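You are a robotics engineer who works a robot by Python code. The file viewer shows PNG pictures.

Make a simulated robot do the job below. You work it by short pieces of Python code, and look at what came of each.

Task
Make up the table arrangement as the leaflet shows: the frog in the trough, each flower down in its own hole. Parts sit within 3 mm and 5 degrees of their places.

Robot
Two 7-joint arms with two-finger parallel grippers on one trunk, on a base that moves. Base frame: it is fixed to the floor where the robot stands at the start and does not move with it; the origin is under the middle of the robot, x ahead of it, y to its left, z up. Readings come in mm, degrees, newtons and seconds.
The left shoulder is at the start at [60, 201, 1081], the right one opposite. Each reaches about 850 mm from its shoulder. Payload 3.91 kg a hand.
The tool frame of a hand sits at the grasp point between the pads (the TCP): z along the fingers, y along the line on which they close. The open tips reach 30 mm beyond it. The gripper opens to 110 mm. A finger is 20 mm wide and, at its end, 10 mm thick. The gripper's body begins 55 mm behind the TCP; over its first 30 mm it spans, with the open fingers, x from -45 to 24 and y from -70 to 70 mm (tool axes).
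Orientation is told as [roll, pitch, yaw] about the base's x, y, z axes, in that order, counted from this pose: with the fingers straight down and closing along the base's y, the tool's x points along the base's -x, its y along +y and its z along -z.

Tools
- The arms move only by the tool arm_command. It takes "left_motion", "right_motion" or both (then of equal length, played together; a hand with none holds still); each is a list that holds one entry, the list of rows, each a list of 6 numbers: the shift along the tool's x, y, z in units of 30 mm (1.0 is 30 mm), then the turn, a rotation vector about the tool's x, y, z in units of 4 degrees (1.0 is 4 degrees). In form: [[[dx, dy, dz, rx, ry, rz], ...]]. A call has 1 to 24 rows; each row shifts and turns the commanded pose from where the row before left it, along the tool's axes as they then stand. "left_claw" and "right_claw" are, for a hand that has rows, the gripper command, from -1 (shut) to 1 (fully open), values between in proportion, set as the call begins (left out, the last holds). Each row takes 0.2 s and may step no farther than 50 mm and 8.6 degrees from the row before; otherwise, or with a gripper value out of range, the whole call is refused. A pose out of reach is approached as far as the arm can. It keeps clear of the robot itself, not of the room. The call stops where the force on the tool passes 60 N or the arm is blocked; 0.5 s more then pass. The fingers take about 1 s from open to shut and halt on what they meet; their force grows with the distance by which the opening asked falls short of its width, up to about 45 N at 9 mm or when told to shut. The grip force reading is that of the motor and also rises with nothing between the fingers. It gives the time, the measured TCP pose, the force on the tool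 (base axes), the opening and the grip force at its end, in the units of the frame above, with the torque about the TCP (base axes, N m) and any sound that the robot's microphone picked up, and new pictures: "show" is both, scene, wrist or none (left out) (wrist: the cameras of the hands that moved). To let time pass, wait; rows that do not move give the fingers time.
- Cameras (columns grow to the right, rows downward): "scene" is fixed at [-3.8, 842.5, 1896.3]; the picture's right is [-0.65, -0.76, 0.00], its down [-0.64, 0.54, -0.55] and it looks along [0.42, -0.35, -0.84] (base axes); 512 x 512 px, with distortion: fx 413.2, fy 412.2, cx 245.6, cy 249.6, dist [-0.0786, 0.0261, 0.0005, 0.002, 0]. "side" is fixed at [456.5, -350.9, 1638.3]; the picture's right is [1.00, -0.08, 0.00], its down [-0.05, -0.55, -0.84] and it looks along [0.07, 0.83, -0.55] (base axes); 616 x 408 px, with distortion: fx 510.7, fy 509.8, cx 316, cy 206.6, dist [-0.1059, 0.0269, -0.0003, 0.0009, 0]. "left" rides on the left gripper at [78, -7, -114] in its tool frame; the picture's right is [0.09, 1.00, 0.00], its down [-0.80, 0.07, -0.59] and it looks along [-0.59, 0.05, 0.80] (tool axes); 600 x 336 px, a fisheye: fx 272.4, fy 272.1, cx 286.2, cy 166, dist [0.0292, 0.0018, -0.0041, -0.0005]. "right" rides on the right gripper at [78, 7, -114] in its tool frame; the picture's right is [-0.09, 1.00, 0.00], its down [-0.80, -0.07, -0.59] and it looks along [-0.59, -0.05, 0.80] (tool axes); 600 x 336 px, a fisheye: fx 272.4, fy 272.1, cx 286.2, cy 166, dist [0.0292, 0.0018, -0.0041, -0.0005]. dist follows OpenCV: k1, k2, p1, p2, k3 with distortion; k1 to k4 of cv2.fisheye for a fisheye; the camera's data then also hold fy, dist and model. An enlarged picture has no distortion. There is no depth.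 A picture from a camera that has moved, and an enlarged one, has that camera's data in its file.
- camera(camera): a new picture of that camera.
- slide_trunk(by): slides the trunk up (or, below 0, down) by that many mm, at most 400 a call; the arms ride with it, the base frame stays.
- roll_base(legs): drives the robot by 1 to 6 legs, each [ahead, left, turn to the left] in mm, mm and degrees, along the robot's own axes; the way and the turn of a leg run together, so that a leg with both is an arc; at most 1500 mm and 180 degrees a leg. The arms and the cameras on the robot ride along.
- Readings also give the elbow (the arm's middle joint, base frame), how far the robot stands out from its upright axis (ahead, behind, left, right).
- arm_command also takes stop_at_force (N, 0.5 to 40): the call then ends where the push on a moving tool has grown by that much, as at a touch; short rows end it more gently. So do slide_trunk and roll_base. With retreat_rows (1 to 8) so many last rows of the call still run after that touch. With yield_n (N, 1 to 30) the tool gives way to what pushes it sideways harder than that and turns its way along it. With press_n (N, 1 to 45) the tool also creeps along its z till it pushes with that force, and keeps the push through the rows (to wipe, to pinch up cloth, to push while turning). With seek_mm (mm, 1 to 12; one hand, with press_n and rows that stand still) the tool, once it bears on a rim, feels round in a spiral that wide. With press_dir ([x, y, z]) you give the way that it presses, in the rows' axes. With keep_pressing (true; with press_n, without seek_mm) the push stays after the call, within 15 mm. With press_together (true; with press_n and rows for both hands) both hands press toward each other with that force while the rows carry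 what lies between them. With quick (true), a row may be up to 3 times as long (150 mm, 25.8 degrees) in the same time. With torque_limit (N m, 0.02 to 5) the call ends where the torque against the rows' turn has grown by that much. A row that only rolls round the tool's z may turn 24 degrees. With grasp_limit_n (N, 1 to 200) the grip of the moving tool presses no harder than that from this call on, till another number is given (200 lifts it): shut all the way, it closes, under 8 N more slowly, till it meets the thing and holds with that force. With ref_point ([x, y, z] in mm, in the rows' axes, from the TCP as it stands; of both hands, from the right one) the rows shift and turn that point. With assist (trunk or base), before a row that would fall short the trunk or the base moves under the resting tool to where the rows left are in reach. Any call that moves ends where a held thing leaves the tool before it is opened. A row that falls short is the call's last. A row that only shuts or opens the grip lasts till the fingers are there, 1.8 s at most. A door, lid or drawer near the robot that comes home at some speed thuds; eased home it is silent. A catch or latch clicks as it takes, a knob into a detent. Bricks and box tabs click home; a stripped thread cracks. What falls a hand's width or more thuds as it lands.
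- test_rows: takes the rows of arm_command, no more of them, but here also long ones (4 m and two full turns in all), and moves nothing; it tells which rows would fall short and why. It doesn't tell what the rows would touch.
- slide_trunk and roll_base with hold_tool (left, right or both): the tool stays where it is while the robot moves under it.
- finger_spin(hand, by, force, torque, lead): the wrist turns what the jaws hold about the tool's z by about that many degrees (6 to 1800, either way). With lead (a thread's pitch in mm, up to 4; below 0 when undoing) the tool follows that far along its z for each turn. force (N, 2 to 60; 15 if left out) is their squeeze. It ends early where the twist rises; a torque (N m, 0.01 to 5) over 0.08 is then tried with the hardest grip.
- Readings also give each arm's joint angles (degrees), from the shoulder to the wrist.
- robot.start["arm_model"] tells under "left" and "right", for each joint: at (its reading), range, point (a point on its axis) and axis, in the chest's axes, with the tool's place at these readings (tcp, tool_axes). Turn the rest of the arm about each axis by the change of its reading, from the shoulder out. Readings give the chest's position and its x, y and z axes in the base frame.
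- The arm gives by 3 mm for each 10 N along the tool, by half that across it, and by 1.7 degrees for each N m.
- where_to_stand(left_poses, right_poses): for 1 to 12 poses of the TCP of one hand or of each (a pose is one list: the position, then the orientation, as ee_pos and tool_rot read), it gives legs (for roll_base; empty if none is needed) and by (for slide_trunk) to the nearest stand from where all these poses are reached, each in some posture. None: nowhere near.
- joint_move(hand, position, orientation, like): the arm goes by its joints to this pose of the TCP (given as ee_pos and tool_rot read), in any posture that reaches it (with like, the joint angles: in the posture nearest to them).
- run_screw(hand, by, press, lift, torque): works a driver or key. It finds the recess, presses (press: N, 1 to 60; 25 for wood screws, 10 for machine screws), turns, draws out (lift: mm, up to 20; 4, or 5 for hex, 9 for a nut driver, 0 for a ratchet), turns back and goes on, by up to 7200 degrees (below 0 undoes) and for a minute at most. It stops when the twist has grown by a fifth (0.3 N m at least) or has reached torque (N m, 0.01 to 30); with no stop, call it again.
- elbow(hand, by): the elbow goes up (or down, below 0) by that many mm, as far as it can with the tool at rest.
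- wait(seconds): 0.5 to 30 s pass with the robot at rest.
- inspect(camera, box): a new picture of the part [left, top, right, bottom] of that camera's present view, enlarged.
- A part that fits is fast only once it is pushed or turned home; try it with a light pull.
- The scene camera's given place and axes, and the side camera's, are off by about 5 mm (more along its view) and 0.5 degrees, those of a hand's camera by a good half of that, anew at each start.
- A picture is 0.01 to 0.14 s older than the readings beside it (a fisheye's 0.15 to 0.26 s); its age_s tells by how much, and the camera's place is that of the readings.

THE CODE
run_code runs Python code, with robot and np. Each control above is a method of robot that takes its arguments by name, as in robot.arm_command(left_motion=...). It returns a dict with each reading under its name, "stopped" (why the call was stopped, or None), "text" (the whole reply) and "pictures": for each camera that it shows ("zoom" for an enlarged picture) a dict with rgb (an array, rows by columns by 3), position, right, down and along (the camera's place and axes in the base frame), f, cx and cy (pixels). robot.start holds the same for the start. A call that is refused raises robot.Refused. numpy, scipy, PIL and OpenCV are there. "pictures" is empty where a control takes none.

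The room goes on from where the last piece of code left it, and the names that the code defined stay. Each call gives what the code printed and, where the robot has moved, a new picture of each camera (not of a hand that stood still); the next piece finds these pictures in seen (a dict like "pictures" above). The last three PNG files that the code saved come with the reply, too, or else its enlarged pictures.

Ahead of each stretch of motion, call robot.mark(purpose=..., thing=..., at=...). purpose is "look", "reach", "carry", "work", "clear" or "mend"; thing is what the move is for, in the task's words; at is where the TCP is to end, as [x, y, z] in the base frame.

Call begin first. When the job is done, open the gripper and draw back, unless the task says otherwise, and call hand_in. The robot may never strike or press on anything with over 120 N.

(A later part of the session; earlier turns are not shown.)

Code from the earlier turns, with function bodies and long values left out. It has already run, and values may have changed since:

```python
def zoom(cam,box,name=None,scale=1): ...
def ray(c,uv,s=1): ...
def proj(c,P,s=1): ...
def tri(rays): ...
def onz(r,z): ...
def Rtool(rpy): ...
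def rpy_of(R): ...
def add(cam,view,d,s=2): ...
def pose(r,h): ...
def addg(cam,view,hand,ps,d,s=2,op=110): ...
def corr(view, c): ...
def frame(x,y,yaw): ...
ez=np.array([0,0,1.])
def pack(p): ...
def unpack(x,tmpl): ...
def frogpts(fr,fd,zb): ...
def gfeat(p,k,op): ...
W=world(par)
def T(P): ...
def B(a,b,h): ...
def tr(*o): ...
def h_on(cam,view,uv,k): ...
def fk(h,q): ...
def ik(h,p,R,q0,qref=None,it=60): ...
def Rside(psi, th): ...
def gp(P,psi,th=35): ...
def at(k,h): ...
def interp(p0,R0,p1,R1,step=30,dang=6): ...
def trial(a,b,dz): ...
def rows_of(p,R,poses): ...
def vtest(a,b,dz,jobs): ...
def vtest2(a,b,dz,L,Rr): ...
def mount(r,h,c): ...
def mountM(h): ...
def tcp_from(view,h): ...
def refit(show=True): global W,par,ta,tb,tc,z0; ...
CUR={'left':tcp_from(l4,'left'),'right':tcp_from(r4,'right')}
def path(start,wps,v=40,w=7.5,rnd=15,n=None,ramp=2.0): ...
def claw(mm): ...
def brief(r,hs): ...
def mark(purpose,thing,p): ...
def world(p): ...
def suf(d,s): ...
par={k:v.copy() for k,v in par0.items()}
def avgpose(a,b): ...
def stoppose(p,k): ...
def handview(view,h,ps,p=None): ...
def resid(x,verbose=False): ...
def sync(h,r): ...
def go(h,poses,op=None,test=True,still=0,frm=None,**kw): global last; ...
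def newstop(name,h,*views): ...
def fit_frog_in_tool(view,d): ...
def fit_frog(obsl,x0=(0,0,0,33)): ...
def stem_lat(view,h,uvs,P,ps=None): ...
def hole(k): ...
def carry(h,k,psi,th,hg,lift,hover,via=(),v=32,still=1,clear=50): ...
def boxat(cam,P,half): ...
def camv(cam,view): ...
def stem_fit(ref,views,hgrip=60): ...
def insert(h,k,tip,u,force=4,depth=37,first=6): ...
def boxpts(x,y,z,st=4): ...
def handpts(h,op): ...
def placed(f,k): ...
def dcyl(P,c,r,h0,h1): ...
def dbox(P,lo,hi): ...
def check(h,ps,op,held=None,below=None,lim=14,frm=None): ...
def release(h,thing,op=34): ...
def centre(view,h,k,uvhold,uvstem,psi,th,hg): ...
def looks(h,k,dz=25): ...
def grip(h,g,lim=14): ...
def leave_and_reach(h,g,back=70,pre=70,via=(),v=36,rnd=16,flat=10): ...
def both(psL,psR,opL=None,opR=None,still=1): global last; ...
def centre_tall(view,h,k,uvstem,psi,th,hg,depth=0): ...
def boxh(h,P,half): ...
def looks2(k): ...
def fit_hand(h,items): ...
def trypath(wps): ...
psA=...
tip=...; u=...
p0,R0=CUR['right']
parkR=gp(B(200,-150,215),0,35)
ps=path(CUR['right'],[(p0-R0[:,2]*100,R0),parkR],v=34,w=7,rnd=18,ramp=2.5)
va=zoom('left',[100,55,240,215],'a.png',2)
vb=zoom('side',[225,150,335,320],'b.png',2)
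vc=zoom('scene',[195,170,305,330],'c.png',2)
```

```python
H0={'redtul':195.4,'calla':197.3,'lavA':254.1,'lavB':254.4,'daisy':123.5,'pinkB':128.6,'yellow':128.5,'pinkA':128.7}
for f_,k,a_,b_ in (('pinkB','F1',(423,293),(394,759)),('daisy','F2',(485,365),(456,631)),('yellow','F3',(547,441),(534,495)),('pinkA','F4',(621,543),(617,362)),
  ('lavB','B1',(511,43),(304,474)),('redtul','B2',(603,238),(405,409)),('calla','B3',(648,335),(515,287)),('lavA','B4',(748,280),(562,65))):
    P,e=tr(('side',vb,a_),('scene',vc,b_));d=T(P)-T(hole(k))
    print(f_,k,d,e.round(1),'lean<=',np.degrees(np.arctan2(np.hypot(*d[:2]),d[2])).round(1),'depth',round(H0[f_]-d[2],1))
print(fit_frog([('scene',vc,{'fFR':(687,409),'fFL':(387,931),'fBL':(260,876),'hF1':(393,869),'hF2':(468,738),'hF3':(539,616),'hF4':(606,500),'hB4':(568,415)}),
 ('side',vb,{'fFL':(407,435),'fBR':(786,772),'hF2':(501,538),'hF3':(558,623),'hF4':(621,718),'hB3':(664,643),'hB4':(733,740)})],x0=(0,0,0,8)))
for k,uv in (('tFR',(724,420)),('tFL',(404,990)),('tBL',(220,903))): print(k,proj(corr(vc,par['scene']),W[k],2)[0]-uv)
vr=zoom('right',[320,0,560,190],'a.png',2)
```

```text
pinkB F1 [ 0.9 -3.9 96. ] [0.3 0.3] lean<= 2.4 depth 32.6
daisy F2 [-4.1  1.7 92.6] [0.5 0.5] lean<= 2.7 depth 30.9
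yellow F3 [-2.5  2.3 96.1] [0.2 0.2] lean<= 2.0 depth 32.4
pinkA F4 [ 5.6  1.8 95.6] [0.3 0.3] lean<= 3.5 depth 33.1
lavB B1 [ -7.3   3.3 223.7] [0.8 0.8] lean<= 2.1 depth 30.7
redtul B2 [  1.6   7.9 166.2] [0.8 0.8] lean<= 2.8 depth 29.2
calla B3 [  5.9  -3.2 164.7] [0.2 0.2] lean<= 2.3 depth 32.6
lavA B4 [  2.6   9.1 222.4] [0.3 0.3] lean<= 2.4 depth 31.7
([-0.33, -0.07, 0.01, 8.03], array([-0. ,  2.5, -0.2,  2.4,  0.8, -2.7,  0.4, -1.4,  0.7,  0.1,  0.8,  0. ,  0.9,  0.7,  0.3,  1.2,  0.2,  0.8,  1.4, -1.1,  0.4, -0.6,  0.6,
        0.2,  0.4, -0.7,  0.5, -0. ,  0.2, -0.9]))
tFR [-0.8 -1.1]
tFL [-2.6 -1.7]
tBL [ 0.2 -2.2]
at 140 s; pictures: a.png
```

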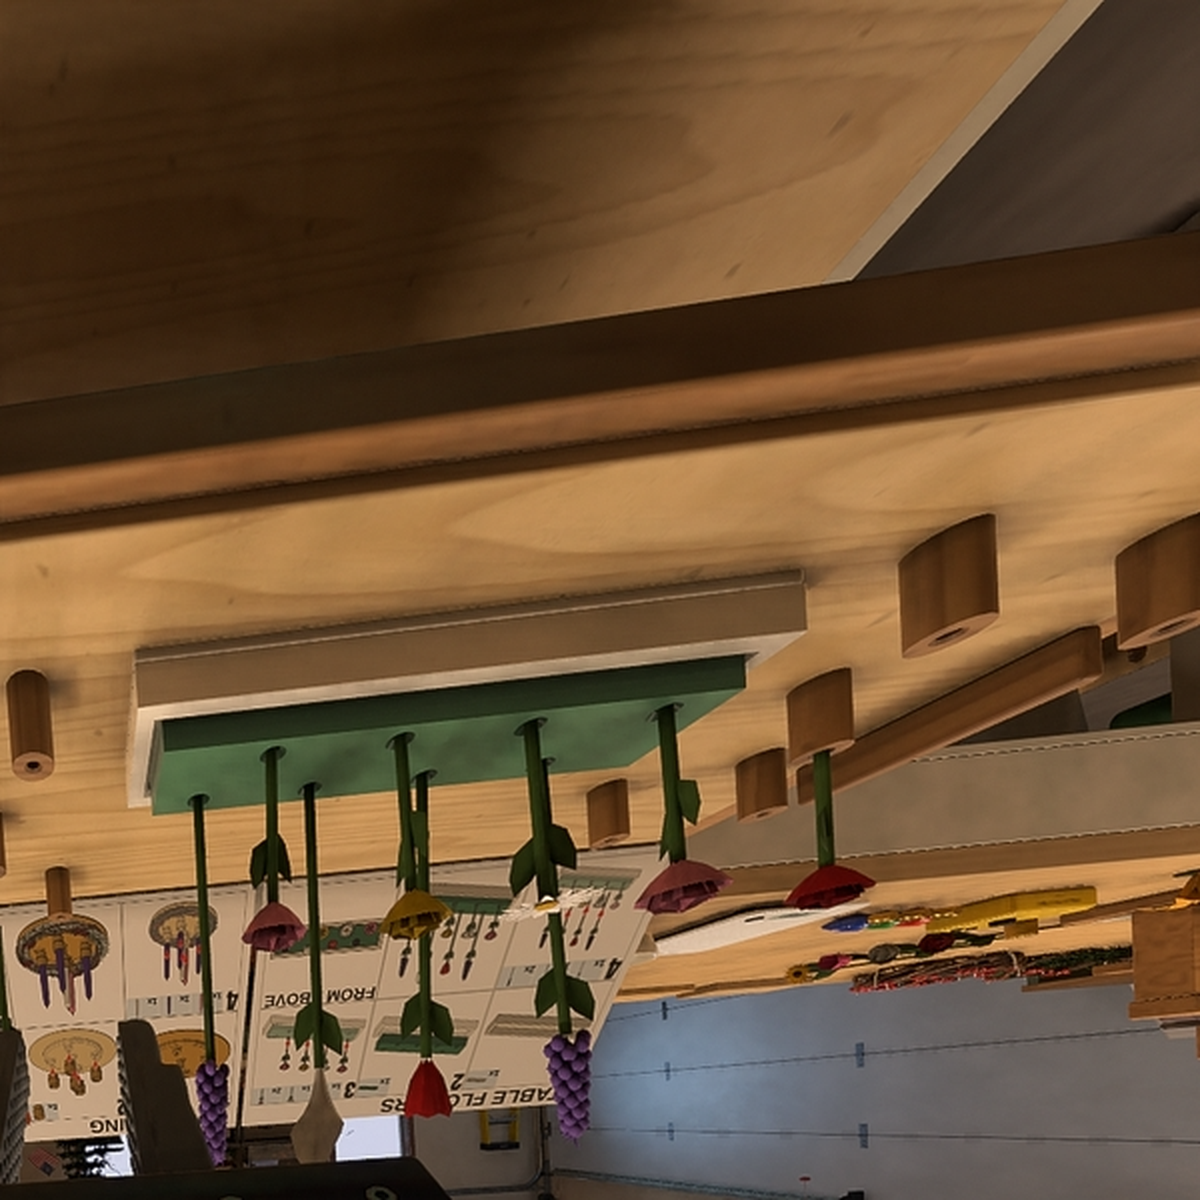

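```python
CUR['right']=fit_hand('right',[(vr,suf({'hF1':(665,713),'hF2':(531,727),'hF3':(401,740),'hF4':(273,752),'hB4':(198,800),'hB3':(311,788),'fFL':(746,686),'fFR':(164,753)},'_3'))])
for f_,k,o in (('redtul','B2',[('right',vr,(427,1061)),('scene',vc,(405,407))]),('calla','B3',[('right',vr,(320,1069)),('scene',vc,(515,286)),('side',vb,(648,334))]),('daisy','F2',[('right',vr,(547,907)),('scene',vc,(456,631)),('side',vb,(485,365))])):
    P,e=tri([ray(camv(c,v),uv,2) for c,v,uv in o]);d=T(P)-T(hole(k));print(f_,d,np.round(e,1),'depth',round(H0[f_]-d[2],1))
robot.mark(purpose='clear',thing='table arrangement',at=[float(x) for x in CUR['right'][0]])
r=robot.arm_command(left_motion=[[[0.]*6]],right_motion=[[[0.]*6]],left_claw=1,right_claw=1)
print(r['left_opening'],r['right_opening'],r['left_force'],r['right_force'],r['stopped'])
vb=zoom('side',[170,140,470,408],'b.png',2)
vc=zoom('scene',[110,110,340,410],'c.png',2)
```

```text
[-0.6, 2.79, -0.63, 0.04, 0.02, 0.05] [-0.3, -1.7, 0.1, -1.2, -0.3, 0.0, 0.6, 1.9, 0.5, 0.2, -1.0, 0.5, 0.2, 1.4, 0.4, -1.4, -0.4, 1.9, -0.4, 0.1, 0.1, 0.2]
redtul [  2.9   8.  166.2] [0.7 0.7] depth 29.2
calla [  6.1  -3.4 166.1] [1.  0.6 0.8] depth 31.2
daisy [-4.1  1.7 93. ] [0.4 0.4 0.7] depth 30.5
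110.1 109.5 [-0.1, -0.5, -0.1] [-0.1, 0.4, 0.1] None
at 141 s; pictures: scene, right, left, side, b.png, c.png
```

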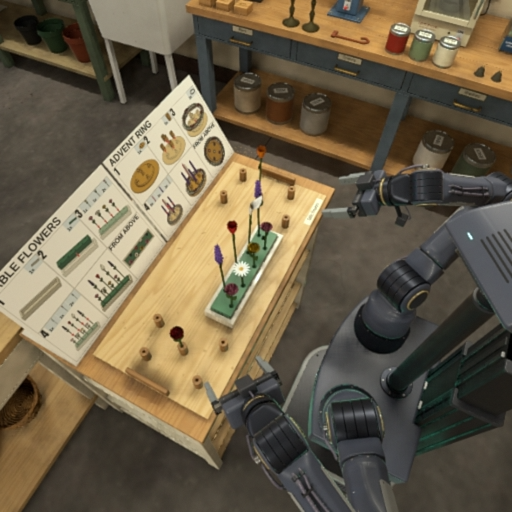

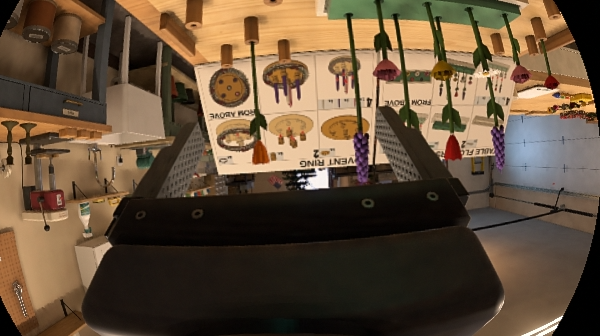

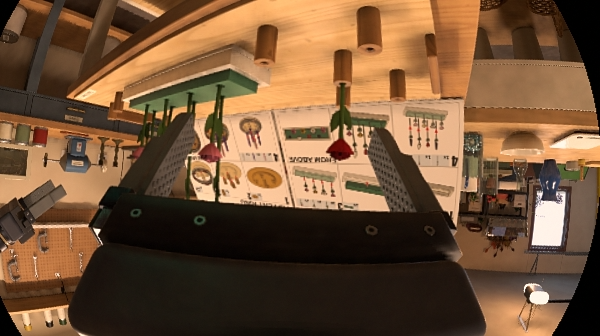

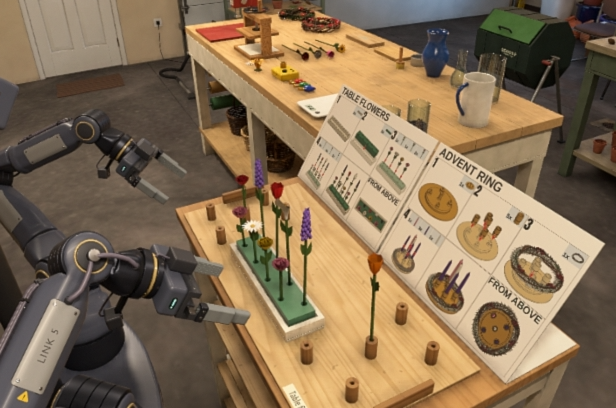

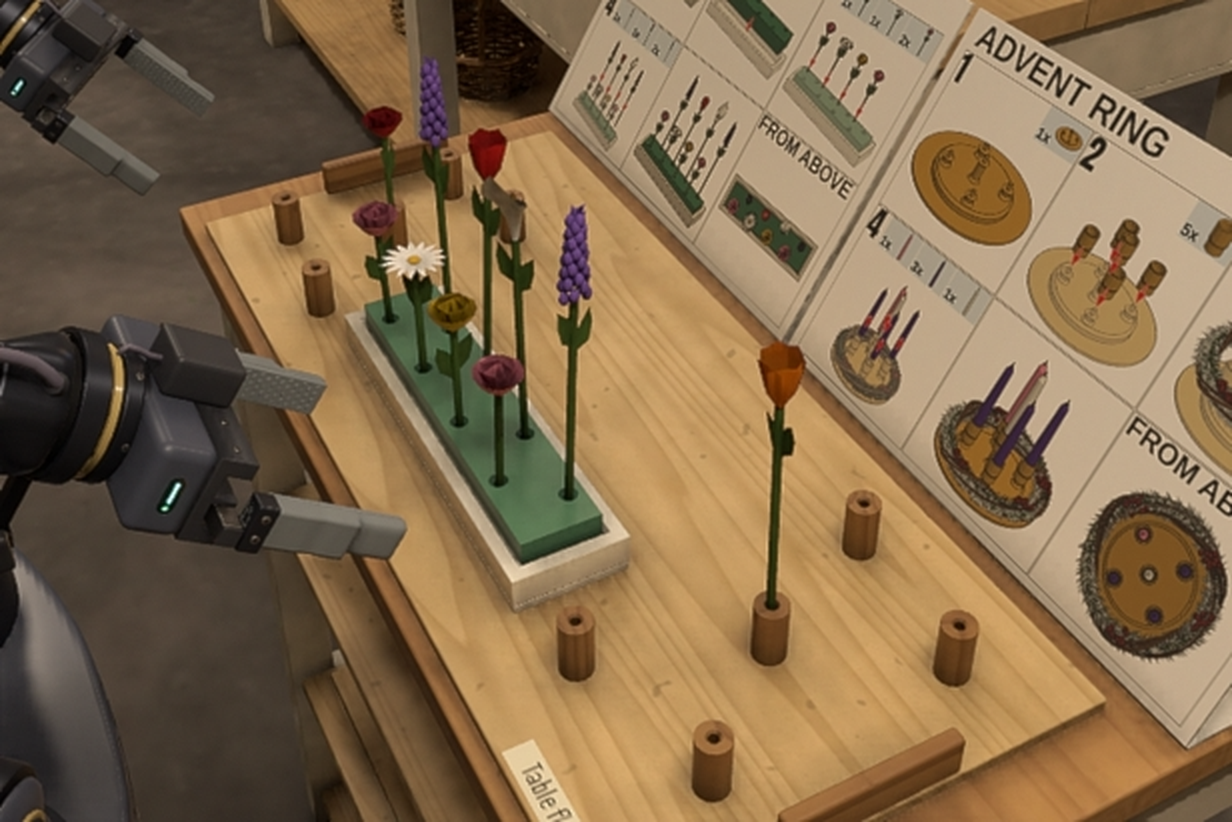

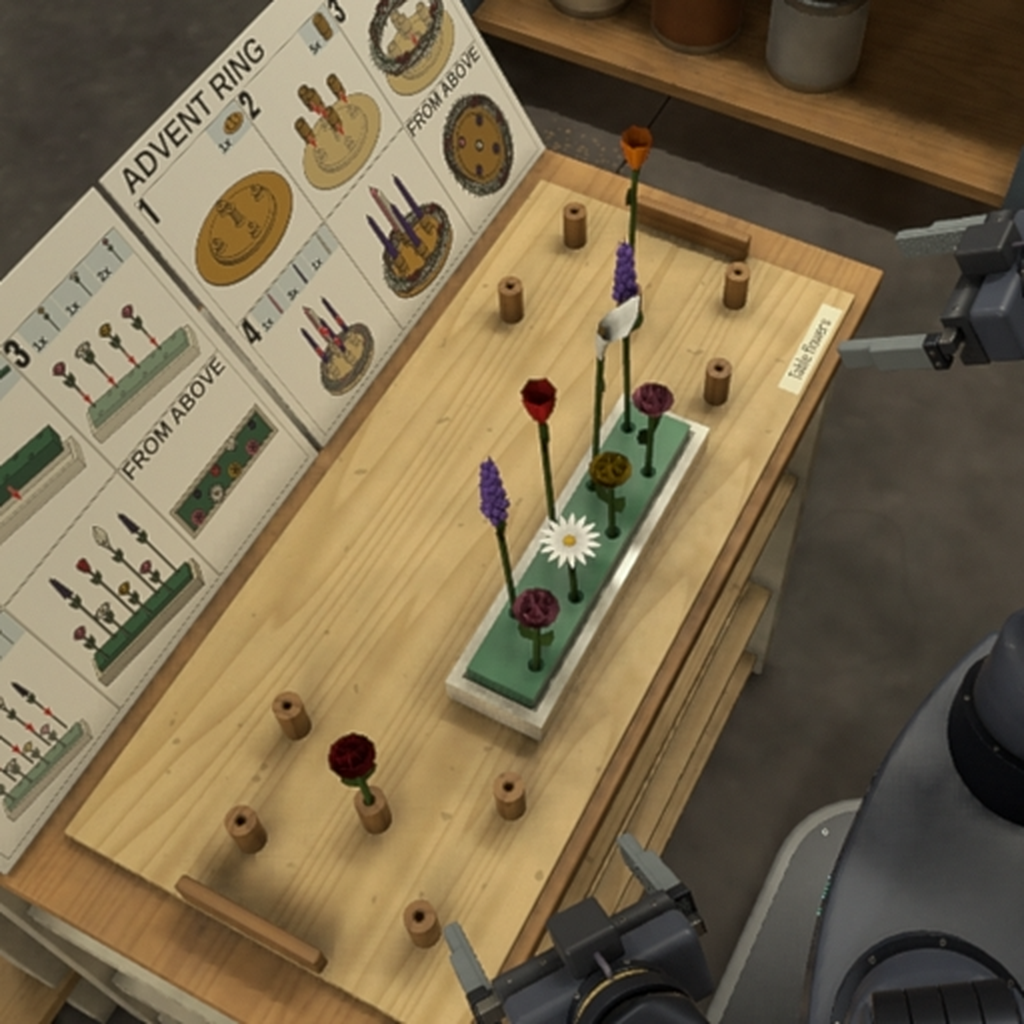

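```python
from PIL import Image
a=robot.camera(camera="side")['pictures']['side']['rgb']
b=robot.camera(camera="scene")['pictures']['scene']['rgb']
Image.fromarray(np.asarray(a,dtype=np.uint8)).resize((1232,816),Image.LANCZOS).save('final_side.png')
Image.fromarray(np.asarray(b,dtype=np.uint8)).resize((1024,1024),Image.LANCZOS).save('final_scene.png')
print('ok')
```

```text
ok
at 141 s; pictures: final_side.png, final_scene.png
```

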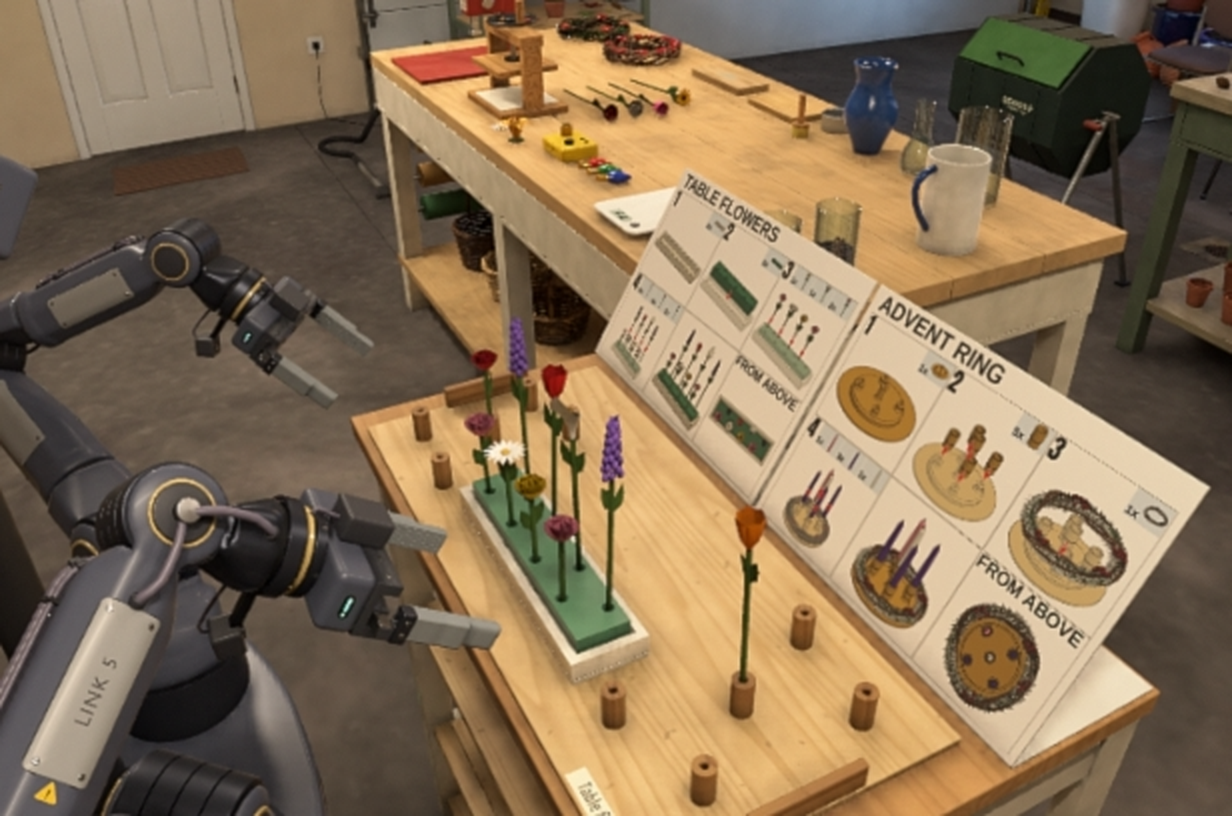

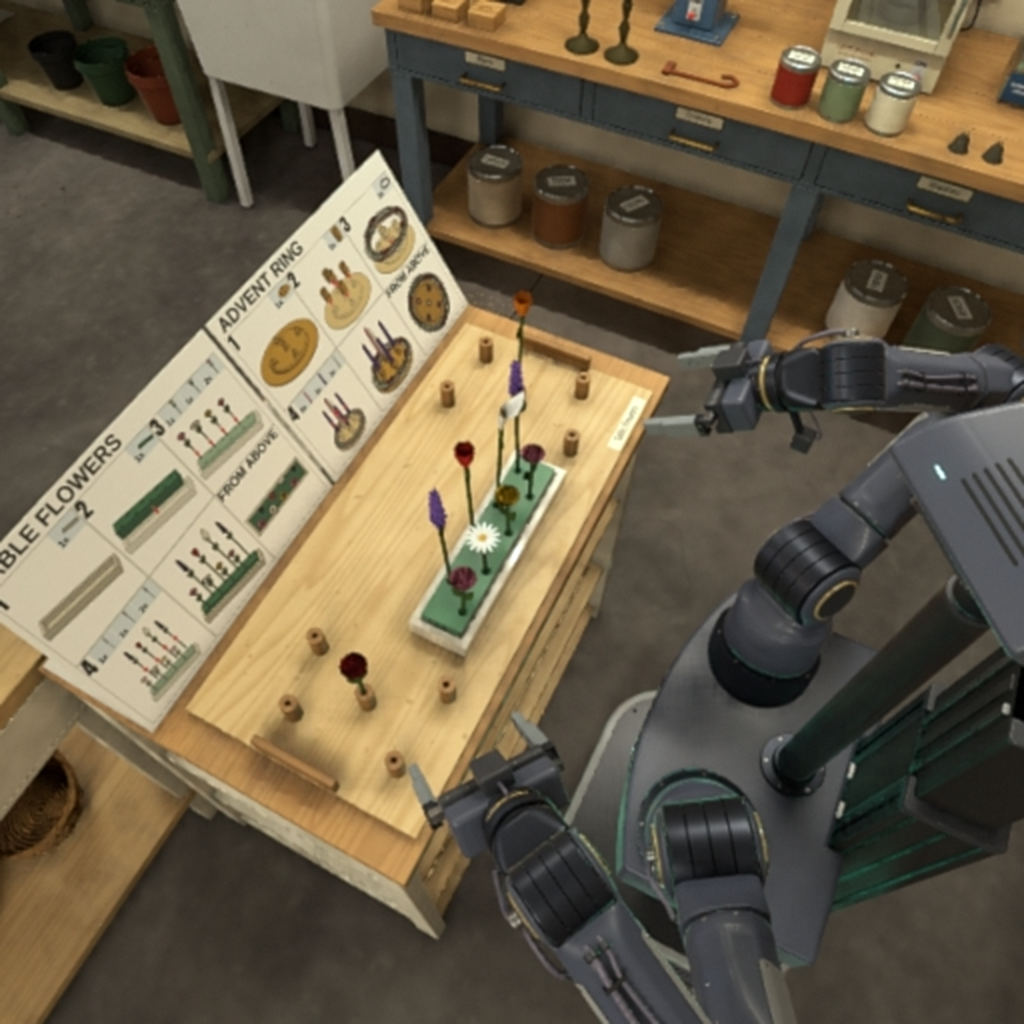

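Request:
hand_in()

```text
Handed in.
```

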